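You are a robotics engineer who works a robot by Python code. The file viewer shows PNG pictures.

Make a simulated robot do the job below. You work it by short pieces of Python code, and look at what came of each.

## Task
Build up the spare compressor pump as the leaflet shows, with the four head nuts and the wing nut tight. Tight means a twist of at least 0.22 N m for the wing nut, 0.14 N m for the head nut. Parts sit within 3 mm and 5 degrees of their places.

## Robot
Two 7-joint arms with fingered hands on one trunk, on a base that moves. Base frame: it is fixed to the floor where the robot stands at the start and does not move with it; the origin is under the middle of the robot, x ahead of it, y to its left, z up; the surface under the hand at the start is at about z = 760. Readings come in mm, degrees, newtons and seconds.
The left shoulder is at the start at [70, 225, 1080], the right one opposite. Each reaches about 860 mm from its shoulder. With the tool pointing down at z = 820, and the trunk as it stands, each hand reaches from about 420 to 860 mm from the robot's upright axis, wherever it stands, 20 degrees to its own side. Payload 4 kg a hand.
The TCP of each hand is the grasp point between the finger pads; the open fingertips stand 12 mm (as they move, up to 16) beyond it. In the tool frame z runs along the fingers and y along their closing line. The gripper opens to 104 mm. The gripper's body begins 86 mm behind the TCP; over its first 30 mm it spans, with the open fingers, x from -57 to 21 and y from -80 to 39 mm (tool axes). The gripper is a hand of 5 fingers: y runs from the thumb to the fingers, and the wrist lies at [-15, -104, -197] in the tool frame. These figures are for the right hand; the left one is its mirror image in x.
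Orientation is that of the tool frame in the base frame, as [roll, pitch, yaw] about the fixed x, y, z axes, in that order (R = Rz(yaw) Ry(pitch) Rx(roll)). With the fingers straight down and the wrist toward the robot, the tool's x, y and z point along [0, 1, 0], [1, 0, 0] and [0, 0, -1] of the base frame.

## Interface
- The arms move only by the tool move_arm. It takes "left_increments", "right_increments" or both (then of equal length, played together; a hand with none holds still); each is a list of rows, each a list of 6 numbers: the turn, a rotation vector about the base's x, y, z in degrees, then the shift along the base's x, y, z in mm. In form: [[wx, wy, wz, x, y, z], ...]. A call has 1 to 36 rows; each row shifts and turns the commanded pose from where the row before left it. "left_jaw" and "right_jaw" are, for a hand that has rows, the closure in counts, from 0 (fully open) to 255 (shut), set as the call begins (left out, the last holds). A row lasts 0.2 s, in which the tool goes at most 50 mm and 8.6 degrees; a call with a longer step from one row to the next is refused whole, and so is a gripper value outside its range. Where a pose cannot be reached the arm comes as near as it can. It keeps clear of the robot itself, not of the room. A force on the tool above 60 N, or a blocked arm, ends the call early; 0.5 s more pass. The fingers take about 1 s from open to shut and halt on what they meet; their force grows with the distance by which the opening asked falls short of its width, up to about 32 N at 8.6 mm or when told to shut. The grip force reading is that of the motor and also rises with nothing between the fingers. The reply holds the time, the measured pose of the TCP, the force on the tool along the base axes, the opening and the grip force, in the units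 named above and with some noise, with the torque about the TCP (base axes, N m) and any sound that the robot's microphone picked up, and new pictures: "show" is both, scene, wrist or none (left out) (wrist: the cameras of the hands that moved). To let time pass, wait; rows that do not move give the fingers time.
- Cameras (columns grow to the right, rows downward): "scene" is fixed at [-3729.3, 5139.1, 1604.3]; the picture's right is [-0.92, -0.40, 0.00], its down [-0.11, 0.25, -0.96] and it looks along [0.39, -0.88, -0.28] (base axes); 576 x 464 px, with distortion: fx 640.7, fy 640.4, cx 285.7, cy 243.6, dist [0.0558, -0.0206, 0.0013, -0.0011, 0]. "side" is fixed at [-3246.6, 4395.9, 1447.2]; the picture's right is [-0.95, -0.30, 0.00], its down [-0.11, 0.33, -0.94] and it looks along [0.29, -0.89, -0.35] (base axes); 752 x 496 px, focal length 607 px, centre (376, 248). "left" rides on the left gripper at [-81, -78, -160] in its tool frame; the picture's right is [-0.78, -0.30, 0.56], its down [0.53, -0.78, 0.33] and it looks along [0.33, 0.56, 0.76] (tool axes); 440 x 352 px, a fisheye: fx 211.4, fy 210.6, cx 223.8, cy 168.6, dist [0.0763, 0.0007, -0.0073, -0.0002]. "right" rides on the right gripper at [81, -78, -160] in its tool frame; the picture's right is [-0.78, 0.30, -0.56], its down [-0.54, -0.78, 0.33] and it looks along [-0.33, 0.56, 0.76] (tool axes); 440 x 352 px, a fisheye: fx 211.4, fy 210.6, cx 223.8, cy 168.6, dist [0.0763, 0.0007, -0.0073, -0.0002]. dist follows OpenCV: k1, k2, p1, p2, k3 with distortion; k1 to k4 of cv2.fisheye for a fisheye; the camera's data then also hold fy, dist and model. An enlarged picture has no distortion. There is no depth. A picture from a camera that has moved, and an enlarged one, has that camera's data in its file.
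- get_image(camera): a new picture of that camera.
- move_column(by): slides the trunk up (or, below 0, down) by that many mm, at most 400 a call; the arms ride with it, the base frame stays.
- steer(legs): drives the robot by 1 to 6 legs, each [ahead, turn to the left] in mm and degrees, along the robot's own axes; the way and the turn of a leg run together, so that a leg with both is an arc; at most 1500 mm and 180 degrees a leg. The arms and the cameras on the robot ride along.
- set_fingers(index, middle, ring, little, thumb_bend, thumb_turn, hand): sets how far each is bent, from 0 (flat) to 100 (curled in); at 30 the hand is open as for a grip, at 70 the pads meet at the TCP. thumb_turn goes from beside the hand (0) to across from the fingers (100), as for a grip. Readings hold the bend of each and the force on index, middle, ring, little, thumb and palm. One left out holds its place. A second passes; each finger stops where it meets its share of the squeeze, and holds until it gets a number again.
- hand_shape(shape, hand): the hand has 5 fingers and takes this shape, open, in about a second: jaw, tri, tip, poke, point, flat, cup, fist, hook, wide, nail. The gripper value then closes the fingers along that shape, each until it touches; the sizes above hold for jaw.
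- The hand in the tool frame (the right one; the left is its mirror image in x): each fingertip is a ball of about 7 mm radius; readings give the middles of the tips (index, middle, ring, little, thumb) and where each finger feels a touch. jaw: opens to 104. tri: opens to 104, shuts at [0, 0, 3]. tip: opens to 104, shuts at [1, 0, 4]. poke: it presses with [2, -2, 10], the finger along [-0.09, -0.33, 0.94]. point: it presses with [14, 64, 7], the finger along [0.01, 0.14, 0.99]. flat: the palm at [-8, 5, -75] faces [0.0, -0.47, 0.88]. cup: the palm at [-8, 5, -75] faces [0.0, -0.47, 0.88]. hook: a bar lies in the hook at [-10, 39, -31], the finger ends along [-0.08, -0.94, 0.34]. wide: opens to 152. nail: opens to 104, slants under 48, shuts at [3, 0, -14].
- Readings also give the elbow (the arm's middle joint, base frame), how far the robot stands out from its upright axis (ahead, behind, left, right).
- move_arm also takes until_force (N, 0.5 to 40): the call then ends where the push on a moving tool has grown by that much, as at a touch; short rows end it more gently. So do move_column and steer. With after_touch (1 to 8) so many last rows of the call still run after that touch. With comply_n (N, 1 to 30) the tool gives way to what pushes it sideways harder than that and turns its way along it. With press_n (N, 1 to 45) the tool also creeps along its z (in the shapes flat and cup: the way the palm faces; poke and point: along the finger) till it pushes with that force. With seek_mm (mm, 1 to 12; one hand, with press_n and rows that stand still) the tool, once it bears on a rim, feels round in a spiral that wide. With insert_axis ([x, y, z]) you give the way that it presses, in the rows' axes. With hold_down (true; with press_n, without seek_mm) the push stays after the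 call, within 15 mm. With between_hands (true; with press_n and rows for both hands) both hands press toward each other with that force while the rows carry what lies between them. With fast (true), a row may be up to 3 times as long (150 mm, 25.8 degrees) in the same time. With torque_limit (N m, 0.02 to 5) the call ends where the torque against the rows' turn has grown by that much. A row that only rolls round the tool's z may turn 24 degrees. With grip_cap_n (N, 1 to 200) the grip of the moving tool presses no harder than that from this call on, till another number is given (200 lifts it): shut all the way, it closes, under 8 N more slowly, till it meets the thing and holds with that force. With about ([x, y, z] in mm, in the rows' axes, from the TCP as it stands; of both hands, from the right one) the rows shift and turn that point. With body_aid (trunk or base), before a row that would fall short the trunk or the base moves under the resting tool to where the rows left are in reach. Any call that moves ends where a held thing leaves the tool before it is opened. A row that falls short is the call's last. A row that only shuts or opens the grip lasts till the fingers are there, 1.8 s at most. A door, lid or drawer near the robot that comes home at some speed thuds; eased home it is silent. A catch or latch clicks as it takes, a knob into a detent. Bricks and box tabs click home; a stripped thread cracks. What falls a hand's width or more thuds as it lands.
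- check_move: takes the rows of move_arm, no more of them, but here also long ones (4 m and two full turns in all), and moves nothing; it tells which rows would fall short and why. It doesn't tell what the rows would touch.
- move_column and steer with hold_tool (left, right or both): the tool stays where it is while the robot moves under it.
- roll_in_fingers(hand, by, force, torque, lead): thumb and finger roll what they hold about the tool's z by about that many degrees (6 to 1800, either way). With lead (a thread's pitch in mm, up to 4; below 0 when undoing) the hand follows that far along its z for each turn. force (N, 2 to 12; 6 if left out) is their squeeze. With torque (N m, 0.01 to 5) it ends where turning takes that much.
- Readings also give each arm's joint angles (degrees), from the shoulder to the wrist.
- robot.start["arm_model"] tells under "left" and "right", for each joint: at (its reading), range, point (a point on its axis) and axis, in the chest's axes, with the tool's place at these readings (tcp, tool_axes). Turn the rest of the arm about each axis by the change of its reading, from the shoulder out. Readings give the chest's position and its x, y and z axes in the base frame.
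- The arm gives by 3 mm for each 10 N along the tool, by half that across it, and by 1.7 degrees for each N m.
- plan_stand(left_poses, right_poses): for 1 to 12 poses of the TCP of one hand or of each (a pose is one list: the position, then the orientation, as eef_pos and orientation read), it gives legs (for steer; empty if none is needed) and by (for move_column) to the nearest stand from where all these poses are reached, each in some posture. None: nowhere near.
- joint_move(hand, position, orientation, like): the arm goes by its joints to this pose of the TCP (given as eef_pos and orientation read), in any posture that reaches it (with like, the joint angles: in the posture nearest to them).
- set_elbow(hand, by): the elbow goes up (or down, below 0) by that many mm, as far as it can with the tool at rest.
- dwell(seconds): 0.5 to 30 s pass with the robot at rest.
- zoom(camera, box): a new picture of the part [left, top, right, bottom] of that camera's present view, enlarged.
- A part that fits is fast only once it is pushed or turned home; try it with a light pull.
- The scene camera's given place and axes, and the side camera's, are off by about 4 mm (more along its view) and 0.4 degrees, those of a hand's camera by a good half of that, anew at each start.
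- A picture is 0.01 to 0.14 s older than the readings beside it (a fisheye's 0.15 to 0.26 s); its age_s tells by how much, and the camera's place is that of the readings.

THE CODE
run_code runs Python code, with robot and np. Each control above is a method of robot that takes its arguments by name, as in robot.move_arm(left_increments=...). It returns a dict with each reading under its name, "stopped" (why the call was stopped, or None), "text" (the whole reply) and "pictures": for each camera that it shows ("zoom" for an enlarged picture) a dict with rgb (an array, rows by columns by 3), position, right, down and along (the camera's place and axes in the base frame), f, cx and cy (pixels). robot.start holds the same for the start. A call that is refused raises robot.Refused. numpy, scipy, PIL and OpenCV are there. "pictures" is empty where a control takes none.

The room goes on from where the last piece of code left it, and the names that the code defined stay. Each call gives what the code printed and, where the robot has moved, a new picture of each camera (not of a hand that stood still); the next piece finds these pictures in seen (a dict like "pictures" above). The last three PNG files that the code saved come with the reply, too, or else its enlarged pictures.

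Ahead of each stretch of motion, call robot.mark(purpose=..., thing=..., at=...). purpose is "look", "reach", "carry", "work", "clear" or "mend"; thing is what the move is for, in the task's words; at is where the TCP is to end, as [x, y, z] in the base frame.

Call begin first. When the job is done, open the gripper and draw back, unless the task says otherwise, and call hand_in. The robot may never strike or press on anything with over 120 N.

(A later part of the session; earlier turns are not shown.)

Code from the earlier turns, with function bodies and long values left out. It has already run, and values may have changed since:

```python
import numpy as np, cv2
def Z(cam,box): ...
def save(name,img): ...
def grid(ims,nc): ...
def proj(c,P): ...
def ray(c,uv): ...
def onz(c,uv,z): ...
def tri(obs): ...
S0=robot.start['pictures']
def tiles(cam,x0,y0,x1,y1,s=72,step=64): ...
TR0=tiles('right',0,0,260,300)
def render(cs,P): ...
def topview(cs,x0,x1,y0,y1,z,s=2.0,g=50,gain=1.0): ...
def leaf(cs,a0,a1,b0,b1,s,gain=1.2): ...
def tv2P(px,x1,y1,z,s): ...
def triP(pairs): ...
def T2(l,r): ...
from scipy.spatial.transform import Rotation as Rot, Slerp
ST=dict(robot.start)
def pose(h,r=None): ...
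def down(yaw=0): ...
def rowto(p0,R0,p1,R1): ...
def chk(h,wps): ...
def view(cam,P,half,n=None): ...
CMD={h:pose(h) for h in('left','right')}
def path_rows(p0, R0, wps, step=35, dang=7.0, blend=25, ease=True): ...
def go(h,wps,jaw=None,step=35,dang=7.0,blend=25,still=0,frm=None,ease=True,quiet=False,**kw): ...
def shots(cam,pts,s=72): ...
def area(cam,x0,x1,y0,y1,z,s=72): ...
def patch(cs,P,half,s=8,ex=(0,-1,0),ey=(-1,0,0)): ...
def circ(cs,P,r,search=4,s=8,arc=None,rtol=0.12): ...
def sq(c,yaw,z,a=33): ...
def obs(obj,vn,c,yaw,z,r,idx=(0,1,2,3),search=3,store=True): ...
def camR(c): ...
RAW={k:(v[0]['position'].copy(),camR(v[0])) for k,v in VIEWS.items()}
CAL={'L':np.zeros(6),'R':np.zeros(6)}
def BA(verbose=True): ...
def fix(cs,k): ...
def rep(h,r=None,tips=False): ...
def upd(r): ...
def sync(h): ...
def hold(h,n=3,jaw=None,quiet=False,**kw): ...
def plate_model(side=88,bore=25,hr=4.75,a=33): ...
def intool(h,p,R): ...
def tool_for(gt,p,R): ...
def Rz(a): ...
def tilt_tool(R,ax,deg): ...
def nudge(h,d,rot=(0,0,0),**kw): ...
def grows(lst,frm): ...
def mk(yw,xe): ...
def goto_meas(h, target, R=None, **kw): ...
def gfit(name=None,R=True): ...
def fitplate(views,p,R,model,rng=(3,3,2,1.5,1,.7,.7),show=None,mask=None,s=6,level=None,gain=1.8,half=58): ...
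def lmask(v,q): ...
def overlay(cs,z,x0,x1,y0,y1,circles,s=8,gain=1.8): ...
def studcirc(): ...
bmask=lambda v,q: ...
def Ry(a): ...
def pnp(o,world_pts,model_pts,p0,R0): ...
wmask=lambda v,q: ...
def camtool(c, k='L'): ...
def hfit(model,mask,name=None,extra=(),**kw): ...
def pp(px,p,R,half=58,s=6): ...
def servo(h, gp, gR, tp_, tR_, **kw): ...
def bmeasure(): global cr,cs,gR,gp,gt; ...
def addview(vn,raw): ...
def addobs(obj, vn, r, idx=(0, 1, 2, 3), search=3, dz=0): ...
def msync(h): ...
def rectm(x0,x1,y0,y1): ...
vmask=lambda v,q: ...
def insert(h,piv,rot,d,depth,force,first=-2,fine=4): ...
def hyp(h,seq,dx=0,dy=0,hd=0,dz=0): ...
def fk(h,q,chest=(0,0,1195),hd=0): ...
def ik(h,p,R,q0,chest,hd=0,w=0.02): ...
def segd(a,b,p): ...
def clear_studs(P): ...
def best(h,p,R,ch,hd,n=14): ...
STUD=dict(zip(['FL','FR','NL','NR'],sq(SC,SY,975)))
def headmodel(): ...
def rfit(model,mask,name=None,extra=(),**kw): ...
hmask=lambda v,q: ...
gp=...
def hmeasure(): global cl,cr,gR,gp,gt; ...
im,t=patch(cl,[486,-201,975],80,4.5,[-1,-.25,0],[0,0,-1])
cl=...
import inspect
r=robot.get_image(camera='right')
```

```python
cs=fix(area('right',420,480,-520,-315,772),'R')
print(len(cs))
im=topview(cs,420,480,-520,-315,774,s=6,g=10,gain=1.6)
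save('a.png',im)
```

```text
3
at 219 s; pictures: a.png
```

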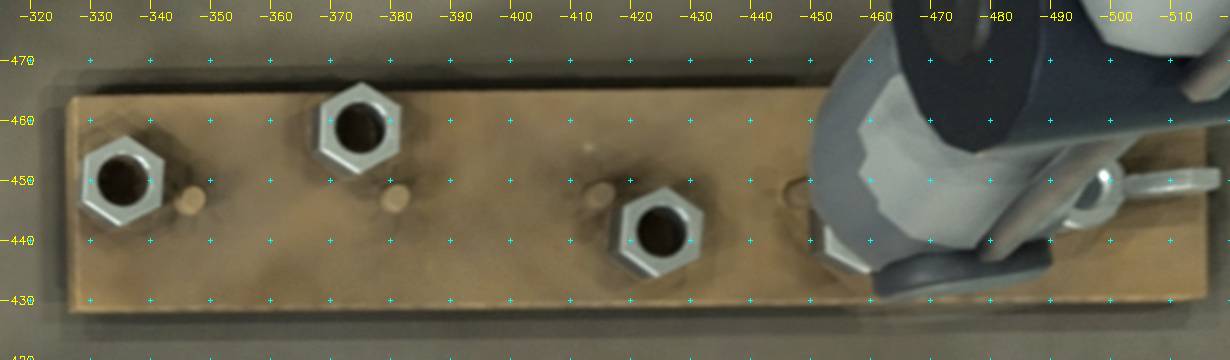

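```python
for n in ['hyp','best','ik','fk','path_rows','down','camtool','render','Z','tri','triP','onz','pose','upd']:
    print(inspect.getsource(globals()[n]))
rep('right',tips=True)
print(robot.start['arm_model']['right'])
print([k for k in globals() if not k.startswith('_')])
```

```text
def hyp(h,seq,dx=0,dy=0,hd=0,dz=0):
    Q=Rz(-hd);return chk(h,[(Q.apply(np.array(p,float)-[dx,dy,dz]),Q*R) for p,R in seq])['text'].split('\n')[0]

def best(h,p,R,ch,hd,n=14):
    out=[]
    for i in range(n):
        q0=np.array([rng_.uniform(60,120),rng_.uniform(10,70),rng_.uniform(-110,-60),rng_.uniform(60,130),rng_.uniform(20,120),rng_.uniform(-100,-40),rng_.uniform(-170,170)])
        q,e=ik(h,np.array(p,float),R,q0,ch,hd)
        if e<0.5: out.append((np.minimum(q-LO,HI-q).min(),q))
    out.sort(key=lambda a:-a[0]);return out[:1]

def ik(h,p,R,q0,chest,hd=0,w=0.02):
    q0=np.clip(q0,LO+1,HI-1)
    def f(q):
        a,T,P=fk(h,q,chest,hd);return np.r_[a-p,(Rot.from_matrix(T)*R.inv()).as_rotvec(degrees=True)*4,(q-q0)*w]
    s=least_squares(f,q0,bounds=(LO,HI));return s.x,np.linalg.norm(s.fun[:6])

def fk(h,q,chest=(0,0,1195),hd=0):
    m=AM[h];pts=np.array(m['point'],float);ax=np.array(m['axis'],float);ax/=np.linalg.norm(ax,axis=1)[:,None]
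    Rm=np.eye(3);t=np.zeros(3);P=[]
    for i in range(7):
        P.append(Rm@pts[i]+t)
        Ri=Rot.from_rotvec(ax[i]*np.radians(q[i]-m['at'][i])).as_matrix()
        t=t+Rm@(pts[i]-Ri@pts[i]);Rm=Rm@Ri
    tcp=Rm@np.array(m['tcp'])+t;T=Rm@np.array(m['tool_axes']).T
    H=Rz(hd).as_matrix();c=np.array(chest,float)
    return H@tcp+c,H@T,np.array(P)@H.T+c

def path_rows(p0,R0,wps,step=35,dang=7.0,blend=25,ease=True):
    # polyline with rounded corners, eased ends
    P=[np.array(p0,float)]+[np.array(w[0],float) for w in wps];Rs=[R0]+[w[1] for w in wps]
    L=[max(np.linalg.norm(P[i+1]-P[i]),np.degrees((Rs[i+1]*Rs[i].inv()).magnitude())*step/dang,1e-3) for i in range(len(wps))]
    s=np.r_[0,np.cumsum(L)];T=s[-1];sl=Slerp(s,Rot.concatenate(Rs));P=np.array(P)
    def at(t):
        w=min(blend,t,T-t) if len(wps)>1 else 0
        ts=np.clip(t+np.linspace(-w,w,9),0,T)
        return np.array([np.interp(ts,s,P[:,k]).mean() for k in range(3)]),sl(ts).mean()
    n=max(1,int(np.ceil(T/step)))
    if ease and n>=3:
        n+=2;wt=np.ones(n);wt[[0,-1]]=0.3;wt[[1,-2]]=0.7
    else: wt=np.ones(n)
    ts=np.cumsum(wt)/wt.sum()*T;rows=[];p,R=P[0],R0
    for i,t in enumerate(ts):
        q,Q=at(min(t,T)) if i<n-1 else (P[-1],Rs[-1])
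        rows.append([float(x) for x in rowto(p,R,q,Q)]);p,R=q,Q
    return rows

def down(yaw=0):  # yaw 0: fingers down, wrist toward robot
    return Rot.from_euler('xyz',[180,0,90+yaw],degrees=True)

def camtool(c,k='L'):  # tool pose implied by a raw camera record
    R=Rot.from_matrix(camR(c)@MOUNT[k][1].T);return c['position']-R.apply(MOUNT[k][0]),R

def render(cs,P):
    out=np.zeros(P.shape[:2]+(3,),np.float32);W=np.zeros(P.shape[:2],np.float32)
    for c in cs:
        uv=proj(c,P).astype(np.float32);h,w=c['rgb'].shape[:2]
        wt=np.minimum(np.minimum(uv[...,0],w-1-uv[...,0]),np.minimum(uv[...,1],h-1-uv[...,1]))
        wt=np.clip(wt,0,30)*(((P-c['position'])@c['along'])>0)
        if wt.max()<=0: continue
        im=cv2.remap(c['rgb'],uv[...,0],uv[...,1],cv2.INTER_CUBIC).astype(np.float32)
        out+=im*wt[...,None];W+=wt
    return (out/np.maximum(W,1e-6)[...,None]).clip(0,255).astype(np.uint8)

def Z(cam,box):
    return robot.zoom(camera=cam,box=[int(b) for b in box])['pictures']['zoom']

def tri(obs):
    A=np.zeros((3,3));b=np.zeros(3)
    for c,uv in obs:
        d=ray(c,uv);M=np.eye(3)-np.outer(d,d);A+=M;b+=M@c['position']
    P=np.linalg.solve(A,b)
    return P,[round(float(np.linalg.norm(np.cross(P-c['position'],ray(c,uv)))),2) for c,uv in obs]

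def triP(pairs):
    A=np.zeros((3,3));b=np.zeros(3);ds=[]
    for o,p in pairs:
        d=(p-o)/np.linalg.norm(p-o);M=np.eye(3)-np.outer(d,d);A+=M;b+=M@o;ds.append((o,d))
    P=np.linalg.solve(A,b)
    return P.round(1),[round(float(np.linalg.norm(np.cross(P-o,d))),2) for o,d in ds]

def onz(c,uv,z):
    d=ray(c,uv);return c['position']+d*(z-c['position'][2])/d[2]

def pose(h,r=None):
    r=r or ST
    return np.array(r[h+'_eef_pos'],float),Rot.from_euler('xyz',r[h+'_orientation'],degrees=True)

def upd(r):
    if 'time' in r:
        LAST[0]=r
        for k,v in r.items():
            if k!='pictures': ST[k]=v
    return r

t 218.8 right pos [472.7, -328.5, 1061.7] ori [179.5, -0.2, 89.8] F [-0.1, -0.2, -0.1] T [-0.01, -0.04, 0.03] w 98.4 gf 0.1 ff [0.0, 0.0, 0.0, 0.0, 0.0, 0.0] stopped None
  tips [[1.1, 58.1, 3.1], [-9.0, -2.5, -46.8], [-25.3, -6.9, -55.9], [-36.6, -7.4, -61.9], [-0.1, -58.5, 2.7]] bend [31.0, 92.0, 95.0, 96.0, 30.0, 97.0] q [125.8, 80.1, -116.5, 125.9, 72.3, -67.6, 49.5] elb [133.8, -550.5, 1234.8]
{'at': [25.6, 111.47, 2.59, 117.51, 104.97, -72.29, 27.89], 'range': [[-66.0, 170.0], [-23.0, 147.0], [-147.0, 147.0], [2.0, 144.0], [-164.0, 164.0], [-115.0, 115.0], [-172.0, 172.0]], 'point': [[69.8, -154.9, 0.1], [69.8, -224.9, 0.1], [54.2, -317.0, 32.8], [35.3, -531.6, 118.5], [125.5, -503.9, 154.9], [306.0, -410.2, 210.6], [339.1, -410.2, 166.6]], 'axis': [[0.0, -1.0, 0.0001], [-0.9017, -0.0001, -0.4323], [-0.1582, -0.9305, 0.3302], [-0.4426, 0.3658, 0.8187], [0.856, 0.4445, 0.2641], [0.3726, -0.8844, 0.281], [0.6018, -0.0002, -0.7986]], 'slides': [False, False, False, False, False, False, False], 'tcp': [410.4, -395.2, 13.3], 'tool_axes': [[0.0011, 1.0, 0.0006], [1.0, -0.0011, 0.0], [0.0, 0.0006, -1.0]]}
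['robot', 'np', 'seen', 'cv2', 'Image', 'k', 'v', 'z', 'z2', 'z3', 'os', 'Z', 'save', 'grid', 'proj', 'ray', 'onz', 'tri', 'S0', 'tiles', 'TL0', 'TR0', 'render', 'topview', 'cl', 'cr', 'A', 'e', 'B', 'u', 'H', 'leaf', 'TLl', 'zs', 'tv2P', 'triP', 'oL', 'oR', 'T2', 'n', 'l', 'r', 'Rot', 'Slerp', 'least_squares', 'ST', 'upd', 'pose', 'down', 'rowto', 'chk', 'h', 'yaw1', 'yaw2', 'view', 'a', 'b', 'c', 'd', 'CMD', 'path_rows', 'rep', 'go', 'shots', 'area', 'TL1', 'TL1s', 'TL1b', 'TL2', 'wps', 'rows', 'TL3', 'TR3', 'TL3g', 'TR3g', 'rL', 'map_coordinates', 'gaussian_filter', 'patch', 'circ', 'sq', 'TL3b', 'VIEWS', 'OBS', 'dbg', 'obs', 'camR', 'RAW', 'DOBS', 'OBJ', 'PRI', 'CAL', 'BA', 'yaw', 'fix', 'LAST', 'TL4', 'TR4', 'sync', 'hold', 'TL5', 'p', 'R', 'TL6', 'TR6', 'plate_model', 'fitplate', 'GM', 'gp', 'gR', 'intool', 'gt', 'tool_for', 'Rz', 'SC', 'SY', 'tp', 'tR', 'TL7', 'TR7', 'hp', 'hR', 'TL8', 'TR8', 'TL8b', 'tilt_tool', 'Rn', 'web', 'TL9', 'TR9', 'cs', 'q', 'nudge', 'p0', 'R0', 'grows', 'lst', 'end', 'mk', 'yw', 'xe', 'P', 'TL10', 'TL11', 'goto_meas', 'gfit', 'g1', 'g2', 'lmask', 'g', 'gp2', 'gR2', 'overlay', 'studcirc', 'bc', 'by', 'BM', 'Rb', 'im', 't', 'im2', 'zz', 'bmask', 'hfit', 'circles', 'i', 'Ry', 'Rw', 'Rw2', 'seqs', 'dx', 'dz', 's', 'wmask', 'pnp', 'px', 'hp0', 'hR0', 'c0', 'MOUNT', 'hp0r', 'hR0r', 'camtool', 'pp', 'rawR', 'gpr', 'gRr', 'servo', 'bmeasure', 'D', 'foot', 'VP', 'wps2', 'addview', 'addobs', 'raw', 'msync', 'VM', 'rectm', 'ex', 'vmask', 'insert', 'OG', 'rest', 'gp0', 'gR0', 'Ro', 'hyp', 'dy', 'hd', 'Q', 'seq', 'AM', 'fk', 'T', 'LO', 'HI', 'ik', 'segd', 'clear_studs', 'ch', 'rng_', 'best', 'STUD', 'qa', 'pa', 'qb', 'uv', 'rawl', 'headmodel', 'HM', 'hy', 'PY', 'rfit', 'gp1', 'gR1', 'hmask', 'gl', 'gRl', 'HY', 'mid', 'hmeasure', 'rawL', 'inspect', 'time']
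at 219 s; pictures: none, as the robot has not moved
```

```python
NUT={1:(450.5,-335),2:(459,-375),3:(441.5,-425),4:(443,-458)}
ZB=770
def P3(xy,z): return np.array([xy[0],xy[1],z],float)
print(STUD)
for n,psis in [(1,(30,-30,-90)),(2,(30,-30,-90))]:
    for ps in psis:
        t=chk('left',[(np.array([420,-60,1080.]),down(-35)),(P3(NUT[n],1060),down(ps)),(P3(NUT[n],762),down(ps))])['text']
        print('L nut',n,ps,t.split('\n')[0][:330])
for st,ps in [('NL',45),('FL',-45)]:
    t=chk('left',[(P3(STUD[st],1060),down(ps)),(P3(STUD[st],958),down(ps))])['text']
    print('L',st,ps,t.split('\n')[0][:330])
for st,ps in [('NR',-45),('FR',45),('FL',135),('FL',120),('NL',205),('NL',225),('NL',-135),('NL',-115)]:
    t=chk('right',[(P3(NUT[2],900),down(-30)),(P3(NUT[2],1060),down((ps-30)/2)),(P3(STUD[st],1060),down(ps)),(P3(STUD[st],958),down(ps))])['text']
    print('R',st,ps,t.split('\n')[0][:400])
```

```text
{'FL': array([ 518.2333697 , -167.55552837,  975.        ]), 'FR': array([ 519.02855112, -233.55073795,  975.        ]), 'NL': array([ 452.23816013, -168.35070979,  975.        ]), 'NR': array([ 453.03334155, -234.34591936,  975.        ])}
L nut 1 30 left hand would fall short: row 2, 3 (row 2: the arm would meet the robot's body; short by 110.0 mm and 25.0 degrees; no clear posture reaches the last pose from here; with body_aid the robot looks for a place from which the rows are in reach)
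L nut 1 -30 left hand would fall short: row 2, 3 (row 2: the arm would meet the robot's body; short by 47.0 mm and 1.0 degrees; no clear posture reaches the last pose from here; with body_aid the robot looks for a place from which the rows are in reach)
L nut 1 -90 left hand would fall short: row 2, 3 (row 2: the arm would meet the robot's body; short by 21.0 mm and 4.0 degrees; no clear posture reaches the last pose from here; with body_aid the robot looks for a place from which the rows are in reach)
L nut 2 30 left hand would fall short: row 2, 3 (row 2: the arm would meet the robot's body; short by 143.0 mm and 29.0 degrees; no clear posture reaches the last pose from here; with body_aid the robot looks for a place from which the rows are in reach)
L nut 2 -30 left hand would fall short: row 2, 3 (row 2: the arm would meet the robot's body; short by 87.0 mm and 2.0 degrees; no clear posture reaches the last pose from here; with body_aid the robot looks for a place from which the rows are in reach)
L nut 2 -90 left hand would fall short: row 2, 3 (row 2: the arm would meet the robot's body; short by 60.0 mm and 10.0 degrees; no clear posture reaches the last pose from here; with body_aid the robot looks for a place from which the rows are in reach)
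L NL 45 left hand would fall short: row 1, 2 (row 1: the arm would meet the robot's body; short by 10.0 mm and 3.0 degrees; no clear posture reaches the last pose from here; it does with the tool turned by [-11.0, 11.0, 0.0] degrees about the base axes; with body_aid the robot looks for a place from which the rows are in reach)
L FL -45 every row is in reach
R NR -45 every row is in reach
R FR 45 every row is in reach
R FL 135 every row is in reach
R FL 120 every row is in reach
R NL 205 every row is in reach
R NL 225 every row is in reach
R NL -135 right hand would fall short: row 3, 4 (row 3: joint 3, 7 at its end (1 is at the shoulder); short by 20.0 mm and 6.0 degrees; another posture of the arm reaches the last pose; with body_aid the robot looks for a place from which the rows are in reach)
R NL -115 every row is in reach
at 219 s; pictures: scene, side
```

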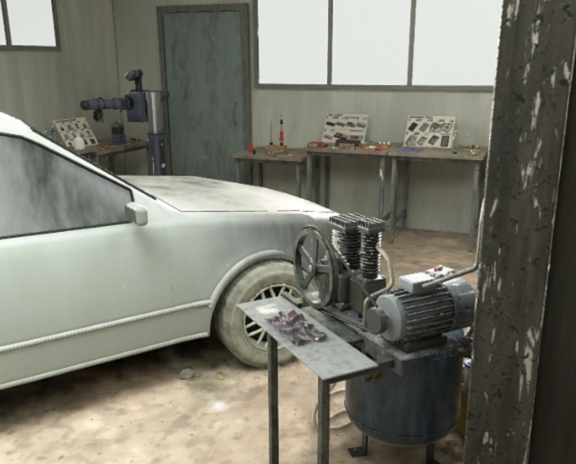

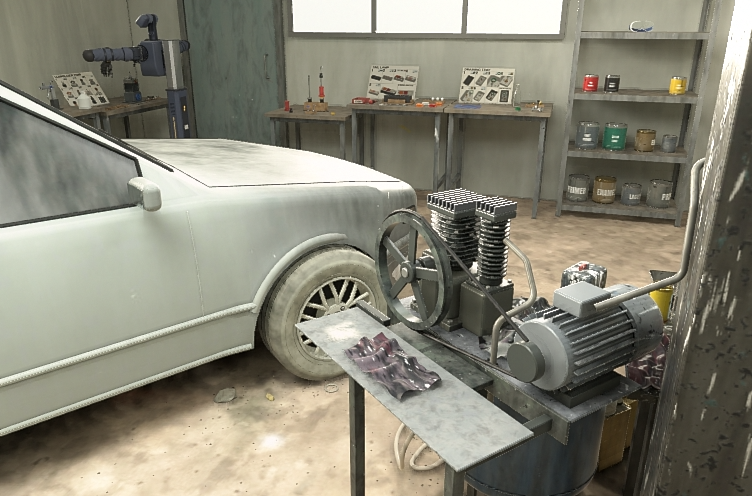

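```python
cs_now=fix(area('right',420,480,-520,-315,772),'R')
print(CAL)
print(type(RAW), list(RAW.keys()) if hasattr(RAW,'keys') else len(RAW))
print(len(TR0),TR0[0]['position'],TR0[0]['f'],S0['right']['position'] if 'right' in S0 else S0.keys())
T0=fix(TR0,'R')
ims=[topview(c,420,480,-520,-315,776,s=6,g=10,gain=1.6) for c in (T0,cs_now)]
save('a.png',np.vstack(ims))
```

```text
{'L': array([-0.25572913, -0.06791124,  0.08015036, -1.36286953, -0.69375693,
        2.10128637]), 'R': array([-0.04976522, -0.09428681, -0.09766163,  1.12921762, -0.78945049,
       -0.83631654])}
<class 'dict'> ['L0', 'L1', 'L2', 'L3', 'R0', 'L12', 'L13', 'L8']
20 [ 333.1 -314.2 1252.1] 279.2 [ 333.1 -314.2 1252.1]
at 219 s; pictures: a.png
```

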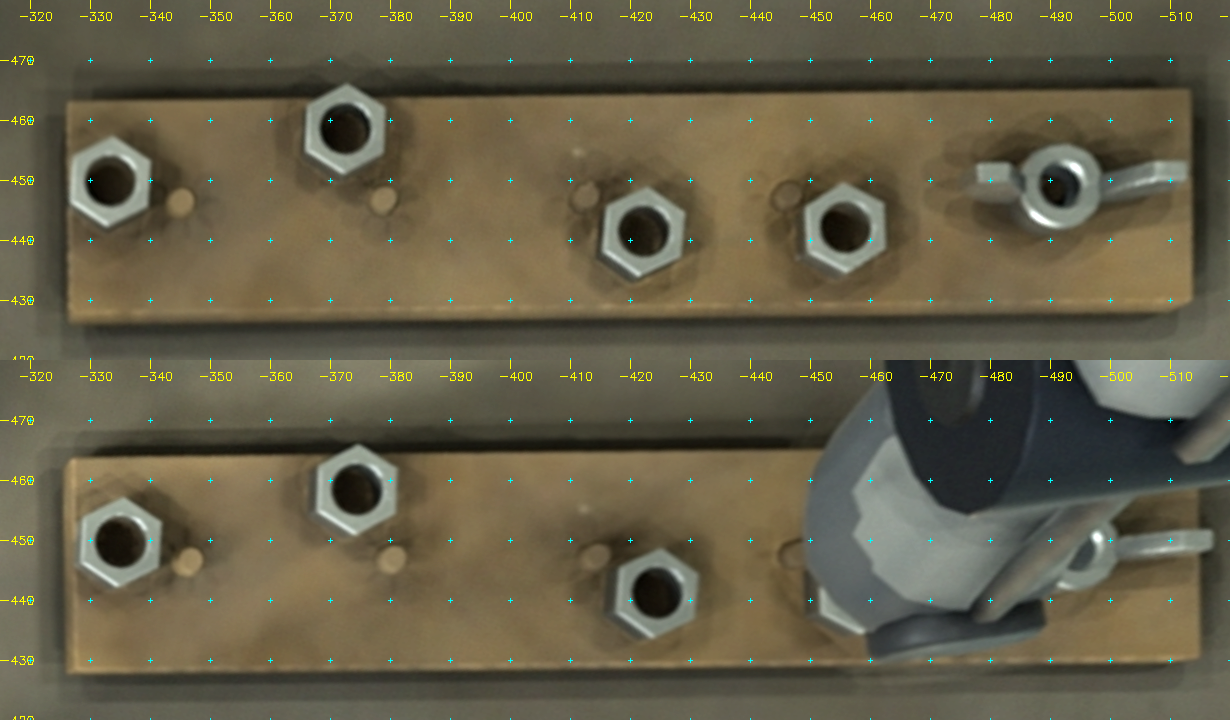

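```python
wps=[(np.array([443,-415,950.]),down(-24)),(np.array([439,-423,797.]),down(-30))]
print(chk('right',wps)['text'].split('\n')[0])
for nm,xy,ps in [('n2',(457,-373),90),('n1',(449,-333),30),('n4',(441,-455),150)]:
    print(nm,chk('right',[(P3(xy,950),down(ps/2)),(P3(xy,900),down(ps)),(P3(xy,765),down(ps))])['text'].split('\n')[0])
robot.mark(purpose='reach',thing='first head nut',at=[439,-423,767])
r=go('right',wps,jaw=199,still=2,blend=50)
rep('right',tips=True)
rawN=area('right',425,470,-470,-400,780)
csN=fix(rawN,'R')
print(camtool(rawN[0],'R')[0])
save('a.png',np.vstack([topview(c,420,470,-470,-400,780,s=8,g=10,gain=1.5) for c in (T0,cs_now,csN)]))
```

```text
every row is in reach
n2 every row is in reach
n1 every row is in reach
n4 every row is in reach
t 221.6 right pos [437.9, -424.6, 796.4] ori [179.9, 0.1, 60.1] F [-0.6, 0.7, 1.1] T [-0.02, 0.01, 0.0] w 23.1 gf 0.0 ff [0.0, 0.1, 0.1, 0.0, 0.0, 0.0] stopped None
   right_mean force : [0.25, -0.22, -0.41]
   right joints allow a turn about the tool's z of : [110.0, -40.0]
t 221.6 right pos [437.9, -424.6, 796.4] ori [179.9, 0.1, 60.1] F [-0.6, 0.7, 1.1] T [-0.02, 0.01, 0.0] w 23.1 gf 0.0 ff [0.0, 0.1, 0.1, 0.0, 0.0, 0.0] stopped None
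  tips [[1.1, 19.1, -12.9], [-8.3, -4.5, -47.9], [-25.0, -7.0, -56.1], [-36.1, -7.5, -62.9], [1.3, -19.6, -14.3]] bend [71.0, 93.0, 95.0, 96.0, 50.0, 100.0] q [81.5, 78.5, -121.9, 115.4, 22.4, -54.0, 101.7] elb [146.3, -544.7, 1176.7]
   right_mean force : [0.25, -0.22, -0.41]
   right joints allow a turn about the tool's z of : [110.0, -40.0]
[ 437.44055909 -423.06193949  795.90787791]
at 222 s; pictures: scene, right, side, a.png
```

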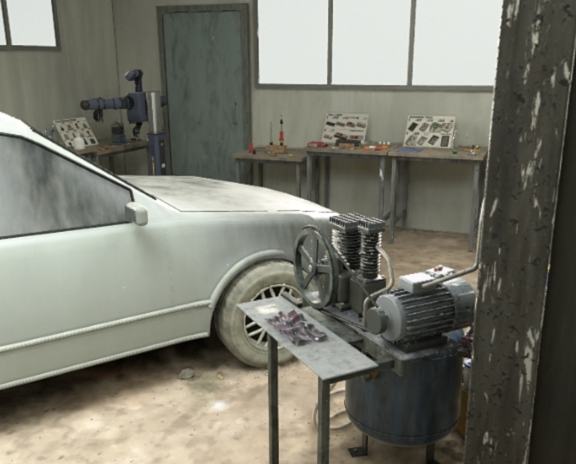

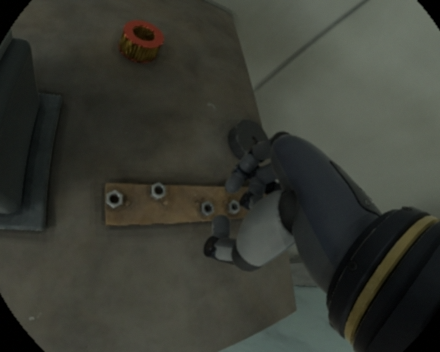

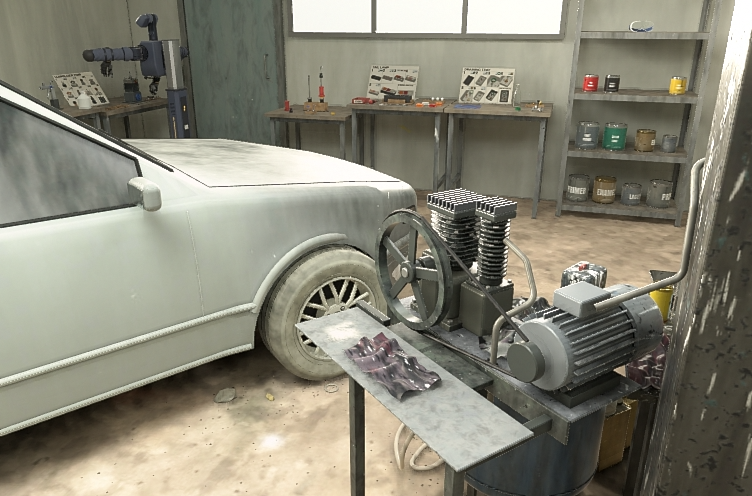

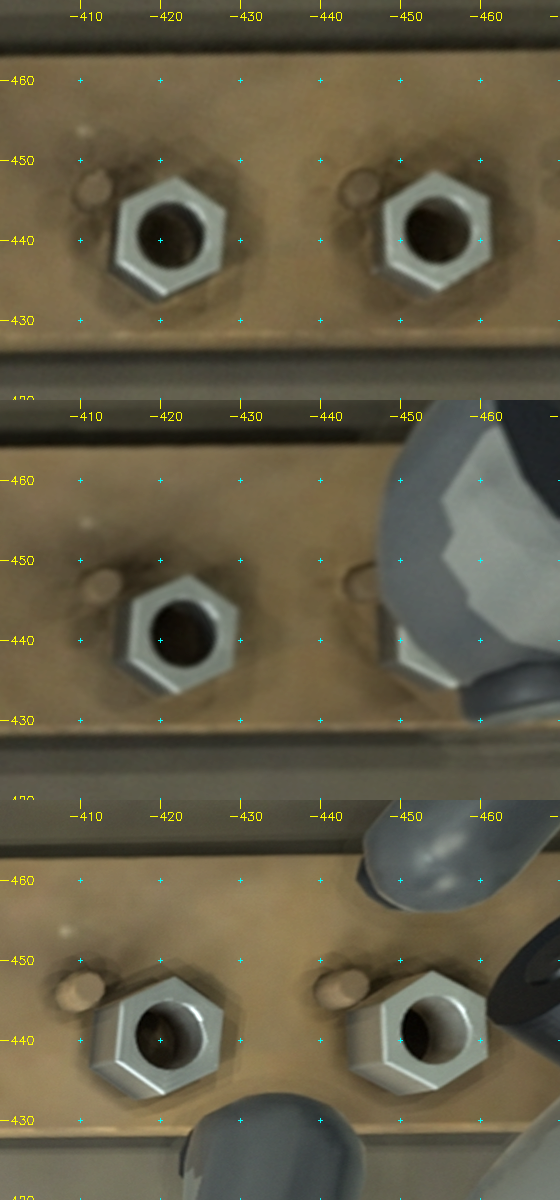

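```python
def tipsview(box=(180,140,280,270),extra=[]):
    w=box[2]-box[0];h=box[3]-box[1]
    c=Z('right',box);p,R=camtool(robot.get_image(camera='right')['pictures']['right'],'R')
    cf=fix([c],'R')[0];im=(cf['rgb'].astype(float)*1.7).clip(0,255).astype(np.uint8).copy()
    for t in ST['right_fingertips']:
        P=p+R.apply(t);uv=proj(cf,P[None])[0];rr=7*cf['f']/((P-cf['position'])@cf['along'])
        cv2.circle(im,(int(uv[0]),int(uv[1])),int(rr),(0,255,0),1)
    for P in extra:
        uv=proj(cf,np.array(P,float)[None])[0];cv2.drawMarker(im,(int(uv[0]),int(uv[1])),(255,0,0),cv2.MARKER_CROSS,7,1)
    return im
save('a.png',tipsview((185,150,275,250)))
ims=[]
for n,xy in [(1,(449.5,-332.5)),(2,(457.7,-371.8)),(3,(440.7,-421.3)),(4,(441.3,-454.6))]:
    cc=fix(area('right',xy[0]-10,xy[0]+10,xy[1]-10,xy[1]+10,780),'R')
    Q,rr,v=circ(cc,P3(xy,780),4.2,search=2.5);Q0,r0,v0=circ(T0,P3(xy,780),4.2,search=2.5)
    print(n,Q.round(1),round(rr,2),Q0.round(1),triP([(cc[0]['position'],Q),(T0[0]['position'],Q0)]));ims+=[v,v0]
save('b.png',grid(ims,4))
```

```text
1 [ 448.9 -333.4  780. ] 4.16 [ 449.  -333.2  780. ] (array([ 448.2, -333.1,  783. ]), [0.01, 0.01])
2 [ 457.5 -372.   780. ] 4.16 [ 457.6 -372.   780. ] (array([ 457.5, -372. ,  780.2]), [0.04, 0.04])
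3 [ 440.6 -421.1  780. ] 4.15 [ 440.6 -421.3  780. ] (array([ 440.7, -421.4,  779.4]), [0.03, 0.03])
4 [ 441.2 -454.2  780. ] 4.1 [ 441.3 -454.7  780. ] (array([ 441.4, -454.9,  779.1]), [0.05, 0.05])
at 222 s; pictures: a.png, b.png
```

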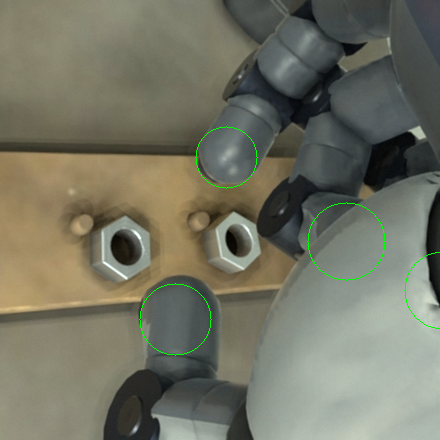

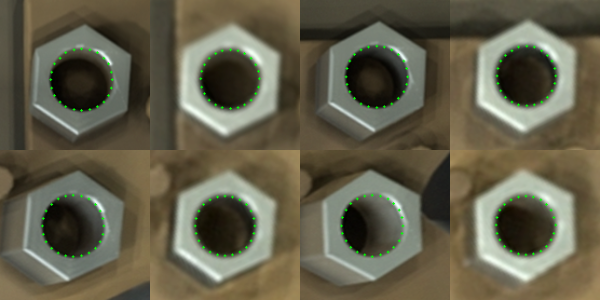

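```python
NUT={1:(448.9,-333.3),2:(457.5,-372.0),3:(440.6,-421.2),4:(441.3,-454.5)}
def meanpose(h='right',n=3):
    ps=[];Rs=[]
    for i in range(n):
        c=robot.get_image(camera=h)['pictures'][h];p,R=camtool(c,h[0].upper());ps.append(p);Rs.append(R)
    return np.mean(ps,0),Rot.concatenate(Rs).mean()
pm,Rm=meanpose();print(pm,Rm.as_euler('xyz',degrees=True),CMD['right'][0])
Rn=down(-33)
tgt=P3(NUT[3],771)-Rn.apply([1.5,-0.2,0])
off=CMD['right'][0]-pm;print('off',off)
tg=tgt+off
r=go('right',[(np.array([tg[0],tg[1],784]),Rn),(tg,Rn)],step=10,blend=4,still=1)
r=hold('right',3,press_n=3)
print(camtool(robot.get_image(camera='right')['pictures']['right'],'R')[0],tgt)
save('a.png',tipsview((185,150,275,250)))
```

```text
[ 437.44055909 -423.06193949  795.90787791] [-1.79987141e+02  1.79472260e-02  6.00245302e+01] [ 439. -423.  797.]
off [1.55944091 0.06193949 1.09212209]
t 222.8 right pos [441.5, -422.4, 771.8] ori [180.0, 0.1, 57.0] F [0.5, -0.2, 0.2] T [0.0, 0.02, 0.03] w 23.1 gf 0.0 ff [0.0, 0.0, 0.1, 0.0, 0.0, 0.0] stopped None
   right joints allow a turn about the tool's z of : [110.0, -50.0]
t 223.6 right pos [441.0, -423.9, 768.8] ori [180.0, 0.2, 57.0] F [-0.2, -0.3, 0.4] T [0.0, 0.0, 0.01] w 23.1 gf 0.1 ff [0.0, 0.0, 0.1, 0.0, 0.0, 0.0] stopped None
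  tips [[1.1, 19.1, -12.9], [-8.3, -4.5, -47.9], [-25.0, -7.0, -56.1], [-36.1, -7.5, -62.9], [1.3, -19.6, -14.3]] bend [71.0, 93.0, 95.0, 96.0, 50.0, 100.0] q [77.3, 74.2, -121.8, 111.5, 19.9, -54.4, 108.6] elb [168.9, -538.9, 1162.1]
   right_mean force : [-0.02, -0.3, -0.29]
   right joints allow a turn about the tool's z of : [110.0, -50.0]
[ 441.32012835 -425.57431198  768.09132954] [ 439.95077556 -422.56693366  771.        ]
at 224 s; pictures: scene, right, side, a.png
```

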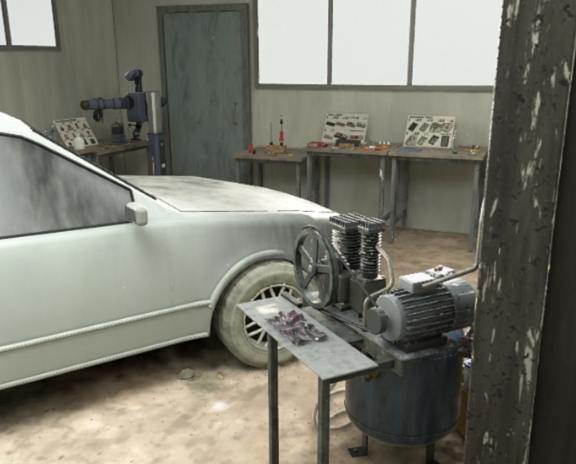

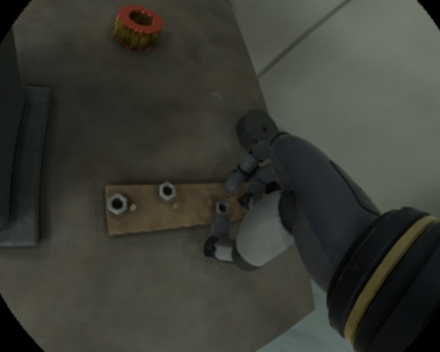

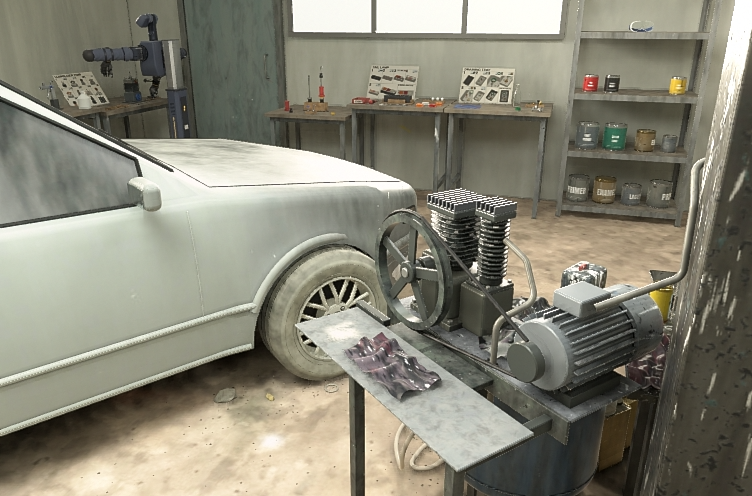

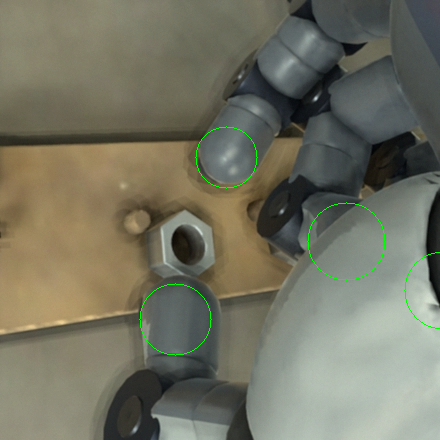

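```python
ZN=779.7
def locate(marks,h='right',search=4,show=True):
    # marks: list of (P, radius); returns the true TCP from circles seen by the hand camera
    k=h[0].upper();raw=robot.get_image(camera=h)['pictures'][h];p,R=camtool(raw,k)
    A=np.zeros((3,3));b=np.zeros(3);ims=[];ds=[]
    for P,rad in marks:
        P=np.array(P,float)
        cc=fix(area(h,P[0]-rad-6,P[0]+rad+6,P[1]-rad-6,P[1]+rad+6,P[2]),k)
        Q,rr,v=circ(cc,P,rad,search=search);ims.append(v)
        o=cc[0]['position'];d=(Q-o)/np.linalg.norm(Q-o);M=np.eye(3)-np.outer(d,d)
        A+=M;b+=M@(P-o);ds.append((P,o,d,rr))
    e=np.linalg.solve(A+np.diag([0,0,0.002]),b)
    print('locate: rec',p.round(1),'corr',e.round(2),'res',[round(float(np.linalg.norm(np.cross(P-o-e,d))),2) for P,o,d,rr in ds],'r',[round(x[3],2) for x in ds])
    if show: save('loc.png',grid(ims,len(ims)))
    return p+e,R
p,R=locate([(P3(NUT[n],ZN),4.15) for n in (1,2,3)])
print(p,R.as_euler('xyz',degrees=True),'nut in tool',R.inv().apply(P3(NUT[3],ZN)-p),CMD['right'][0])
```

```text
locate: rec [ 441.3 -425.6  768.1] corr [0.17 2.34 2.51] res [0.02, 0.02, 0.04] r [np.float64(4.13), np.float64(4.12), np.float64(4.11)]
[ 441.4864174  -423.23839586  770.59655705] [-1.79903557e+02  8.64482901e-02  5.69881159e+01] nut in tool [ 1.21264387 -1.8691803  -9.10214958] [ 441.  -423.9  768.8]
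at 224 s; pictures: loc.png
```

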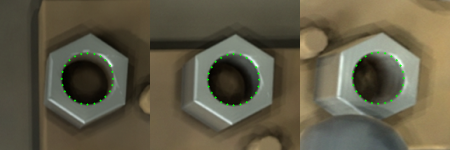

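```python
r=upd(robot.move_arm(right_increments=[[0,0,0,-1.3,0.8,-1.0]]+[[0.]*6]*4,press_n=3));rep('right',r);sync('right')
if r['right_contact_force'][2]>1.2 or r.get('right_mean force',[0,0,0])[2]>1.0:
    r=hold('right',6,jaw=255,grip_cap_n=5,press_n=3)
save('a.png',tipsview((185,150,275,250)))
```

```text
t 224.9 right pos [441.8, -422.8, 761.5] ori [179.8, 0.2, 57.1] F [0.5, -1.1, 3.0] T [-0.02, -0.05, -0.01] w 23.4 gf 0.0 ff [2.9, 0.0, 0.1, 0.0, 0.1, 0.0] stopped None
   right_mean force : [-0.16, -0.14, 0.51]
   right_touch : [[5.9, 13.9, -6.5], None, None, None, None]
   right joints allow a turn about the tool's z of : [110.0, -50.0]
t 226.6 right pos [441.6, -422.4, 761.6] ori [179.9, 0.0, 57.1] F [0.4, -0.1, 3.6] T [0.02, -0.05, -0.01] w 9.4 gf 5.2 ff [6.3, 0.1, 0.0, 0.1, 4.3, 0.1] stopped None
  tips [[2.7, 11.2, -14.7], [-8.7, -2.9, -54.9], [-24.4, -7.1, -61.8], [-35.8, -7.8, -68.4], [3.1, -14.2, -15.2]] bend [74.0, 98.0, 100.0, 100.0, 50.0, 100.0] q [76.3, 73.6, -121.7, 110.9, 18.9, -54.2, 109.8] elb [171.0, -538.0, 1163.4]
   right_mean force : [0.53, -0.45, 2.79]
   right_touch : [[3.2, 8.4, -9.4], None, None, None, [1.6, -8.2, -12.6]]
   right joints allow a turn about the tool's z of : [110.0, -50.0]
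at 227 s; pictures: scene, right, side, a.png
```

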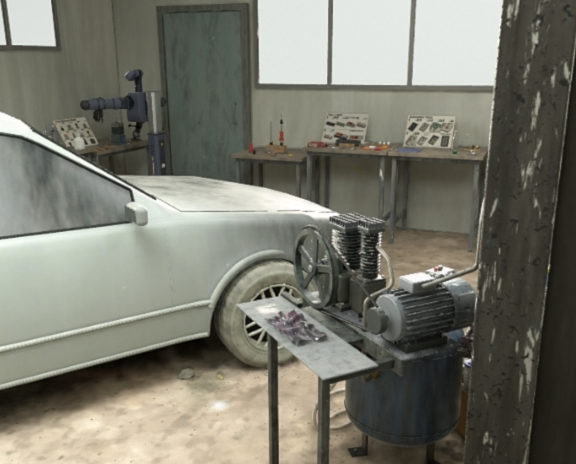

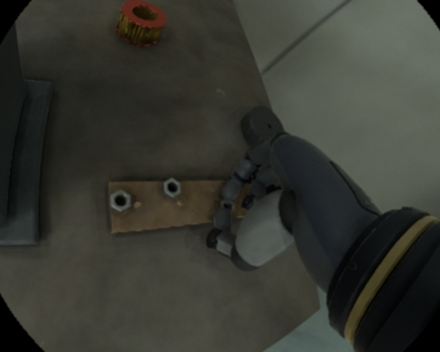

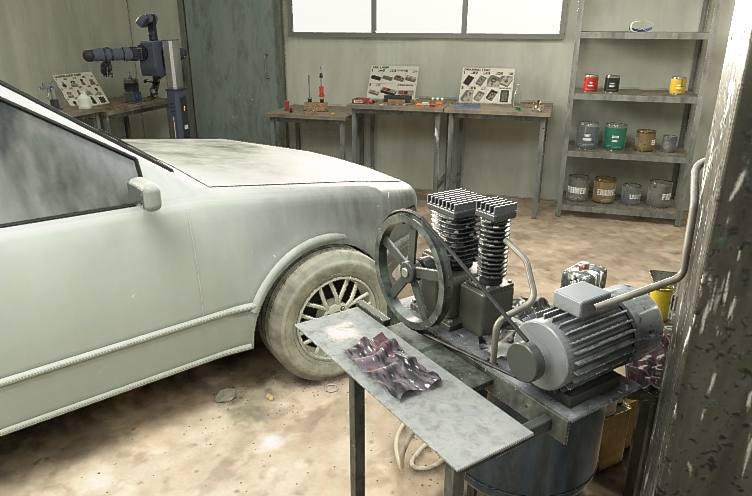

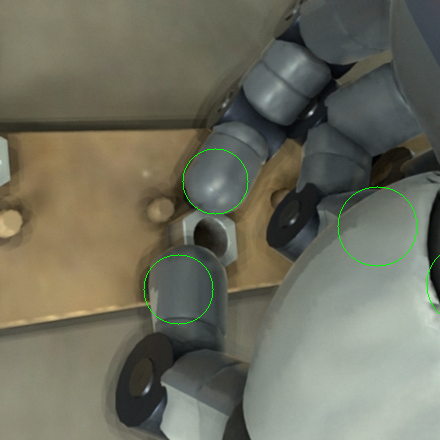

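```python
p,R=locate([(P3(NUT[n],ZN),4.15) for n in (1,2)],search=6)
print(p)
def toolcam(cs,raw,k='R'):
    # express calibrated tiles in the tool frame
    p,R=camtool(raw,k);out=[]
    for c in fix(cs,k):
        d=dict(c);d['position']=R.inv().apply(c['position']-p)
        for a in ('right','down','along'): d[a]=R.inv().apply(c[a])
        out.append(d)
    return out
def toolview(zt,half=16,s=12,c0=(2,-1),box=(190,175,262,247),gain=2.0):
    c=Z('right',box);raw=robot.get_image(camera='right')['pictures']['right']
    # the zoom and the plain picture share one record while the robot stands
    raw2=dict(raw);tc=toolcam([c],raw)
    im,t=patch(tc,(c0[0],c0[1],zt),half,s,ex=(-1,0,0),ey=(0,-1,0))
    im=(im.astype(float)*gain).clip(0,255).astype(np.uint8).copy()
    for x in range(-30,31,5):
        for y in range(-30,31,5):
            cv2.drawMarker(im,(int((half-(x-c0[0]))*s),int((half-(y-c0[1]))*s)),(255,0,0) if x==0 and y==0 else (0,255,255),cv2.MARKER_CROSS,5,1)
    return im,tc
im,tc=toolview(-14.2)
print(tc[0]['position'])
save('a.png',im)
```

```text
locate: rec [ 439.4 -422.   761.4] corr [1.41 0.13 1.76] res [0.02, 0.02] r [np.float64(4.13), np.float64(4.13)]
[ 440.78110738 -421.90900563  763.1289662 ]
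[  80.82688032  -77.52048864 -161.52901674]
at 227 s; pictures: loc.png, a.png
```

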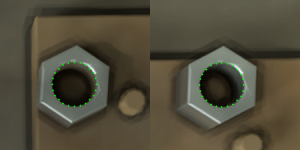

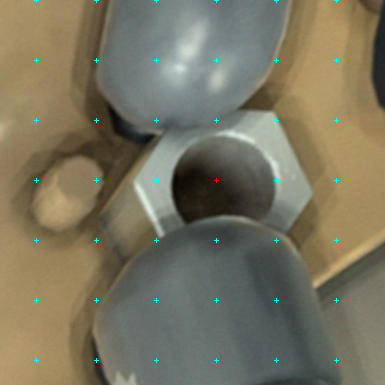

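```python
NT=np.array([0.3,-1.5,-11.0])
Rn=down(-45);tg=P3(STUD['NR'][:2]+[-0.3,-0.6],980)-Rn.apply([NT[0],NT[1],0])
robot.mark(purpose='carry',thing='first head nut',at=[float(tg[0]),float(tg[1]),962.])
p0,R0=pose('right');p0=np.array([441.3,-422.5,761.5]);R0=down(-33)
lift=[[0,0,0,0,0,4.],[0,0,0,0,0,8.],[0,0,0,0,0,8.],[0,0,0,0,0,12.]]
p1=p0+[0,0,32]
wps=[(np.array([442,-405,930.]),down(-38)),(np.array([448,-310,1003.]),down(-43)),(np.array([tg[0],tg[1]-12,1000.]),Rn),(tg,Rn)]
rows=lift+path_rows(p1,R0,wps,step=30,blend=30)+[[0.]*6]*2
print(len(rows),robot.check_move(right_increments=rows)['text'].split('\n')[0])
r=upd(robot.move_arm(right_increments=rows));rep('right',r,tips=True);CMD['right']=(tg,Rn)
im,tc=toolview(-15.8);save('a.png',im)
save('b.png',tipsview((165,130,295,260)))
```

```text
20 every row is in reach
t 231.0 right pos [452.1, -235.6, 980.0] ori [179.8, 0.2, 45.4] F [-0.1, -0.5, 0.4] T [-0.01, 0.0, -0.02] w 7.6 gf 5.5 ff [4.4, 0.0, 0.1, 0.0, 4.6, 0.0] stopped None
  tips [[3.7, 9.5, -14.7], [-8.7, -2.7, -56.9], [-25.4, -5.2, -63.4], [-37.5, -6.3, -69.5], [2.7, -13.9, -14.6]] bend [75.0, 99.0, 100.0, 100.0, 50.0, 100.0] q [97.8, 51.0, -103.5, 130.7, 58.0, -102.1, 122.8] elb [287.6, -472.5, 1226.3]
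   right_mean force : [0.02, 0.03, -0.08]
   right_touch : [[0.2, 4.5, -7.8], None, None, None, [0.8, -9.3, -8.0]]
   right joints allow a turn about the tool's z of : [50.0, -280.0]
at 231 s; pictures: scene, right, side, a.png, b.png
```

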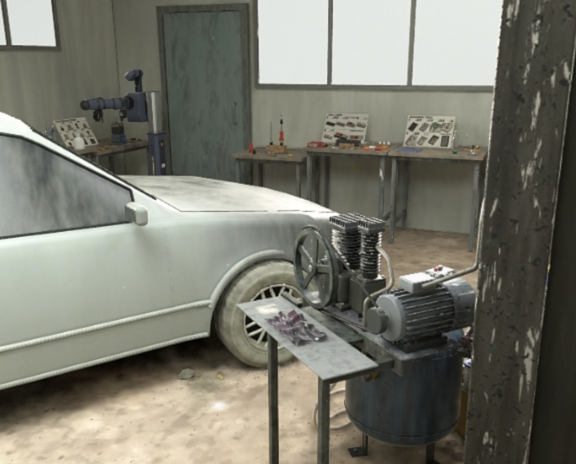

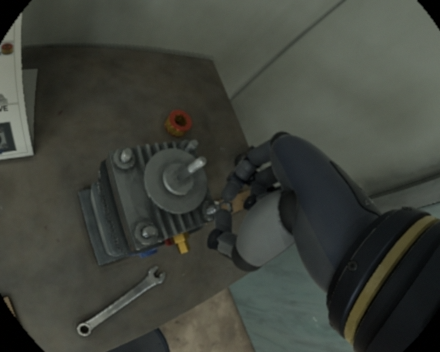

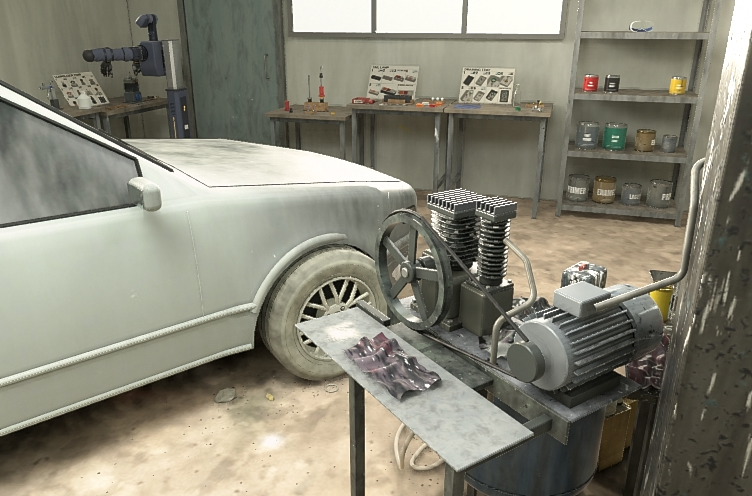

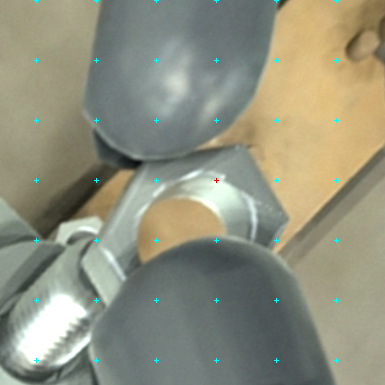

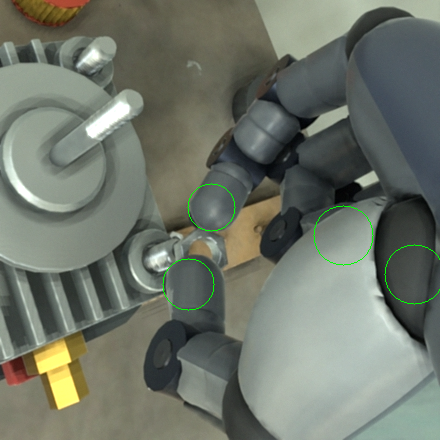

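```python
rawl=robot.get_image(camera='left')['pictures']['left']
uv=proj(rawl,np.array([[452,-235,988.]]))[0];print(uv)
c=Z('left',[max(0,uv[0]-25),max(0,uv[1]-25),max(0,uv[0]-25)+50,max(0,uv[1]-25)+50])
c2=Z('right',[195,185,245,235])
save('a.png',np.hstack([(c['rgb']*1.5).clip(0,255).astype(np.uint8),(c2['rgb']*1.5).clip(0,255).astype(np.uint8)]))
save('b.png',rawl['rgb'])
```

```text
[333.4941642   -6.25411831]
at 231 s; pictures: a.png, b.png
```

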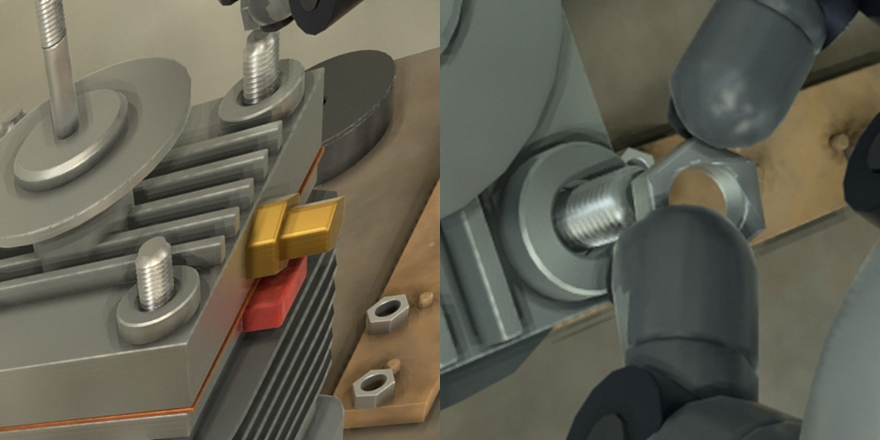

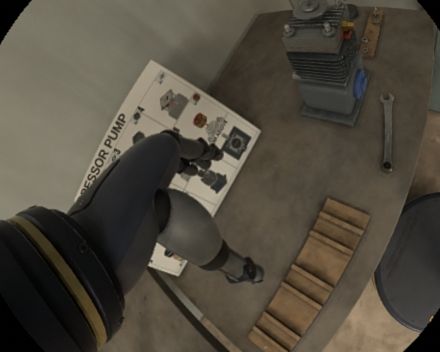

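```python
rawr=robot.get_image(camera='right')['pictures']['right']
cR=Z('right',[208,194,240,226]);cL=Z('left',[325,0,357,32])
def up(c,k=2,g=1.7): return cv2.resize((c['rgb']*g).clip(0,255).astype(np.uint8),None,fx=k,fy=k,interpolation=cv2.INTER_CUBIC)
print(cR['rgb'].shape,cR['f'])
save('a.png',up(cR));save('b.png',up(cL))
```

```text
(440, 440, 3) 1641.4
at 231 s; pictures: a.png, b.png
```

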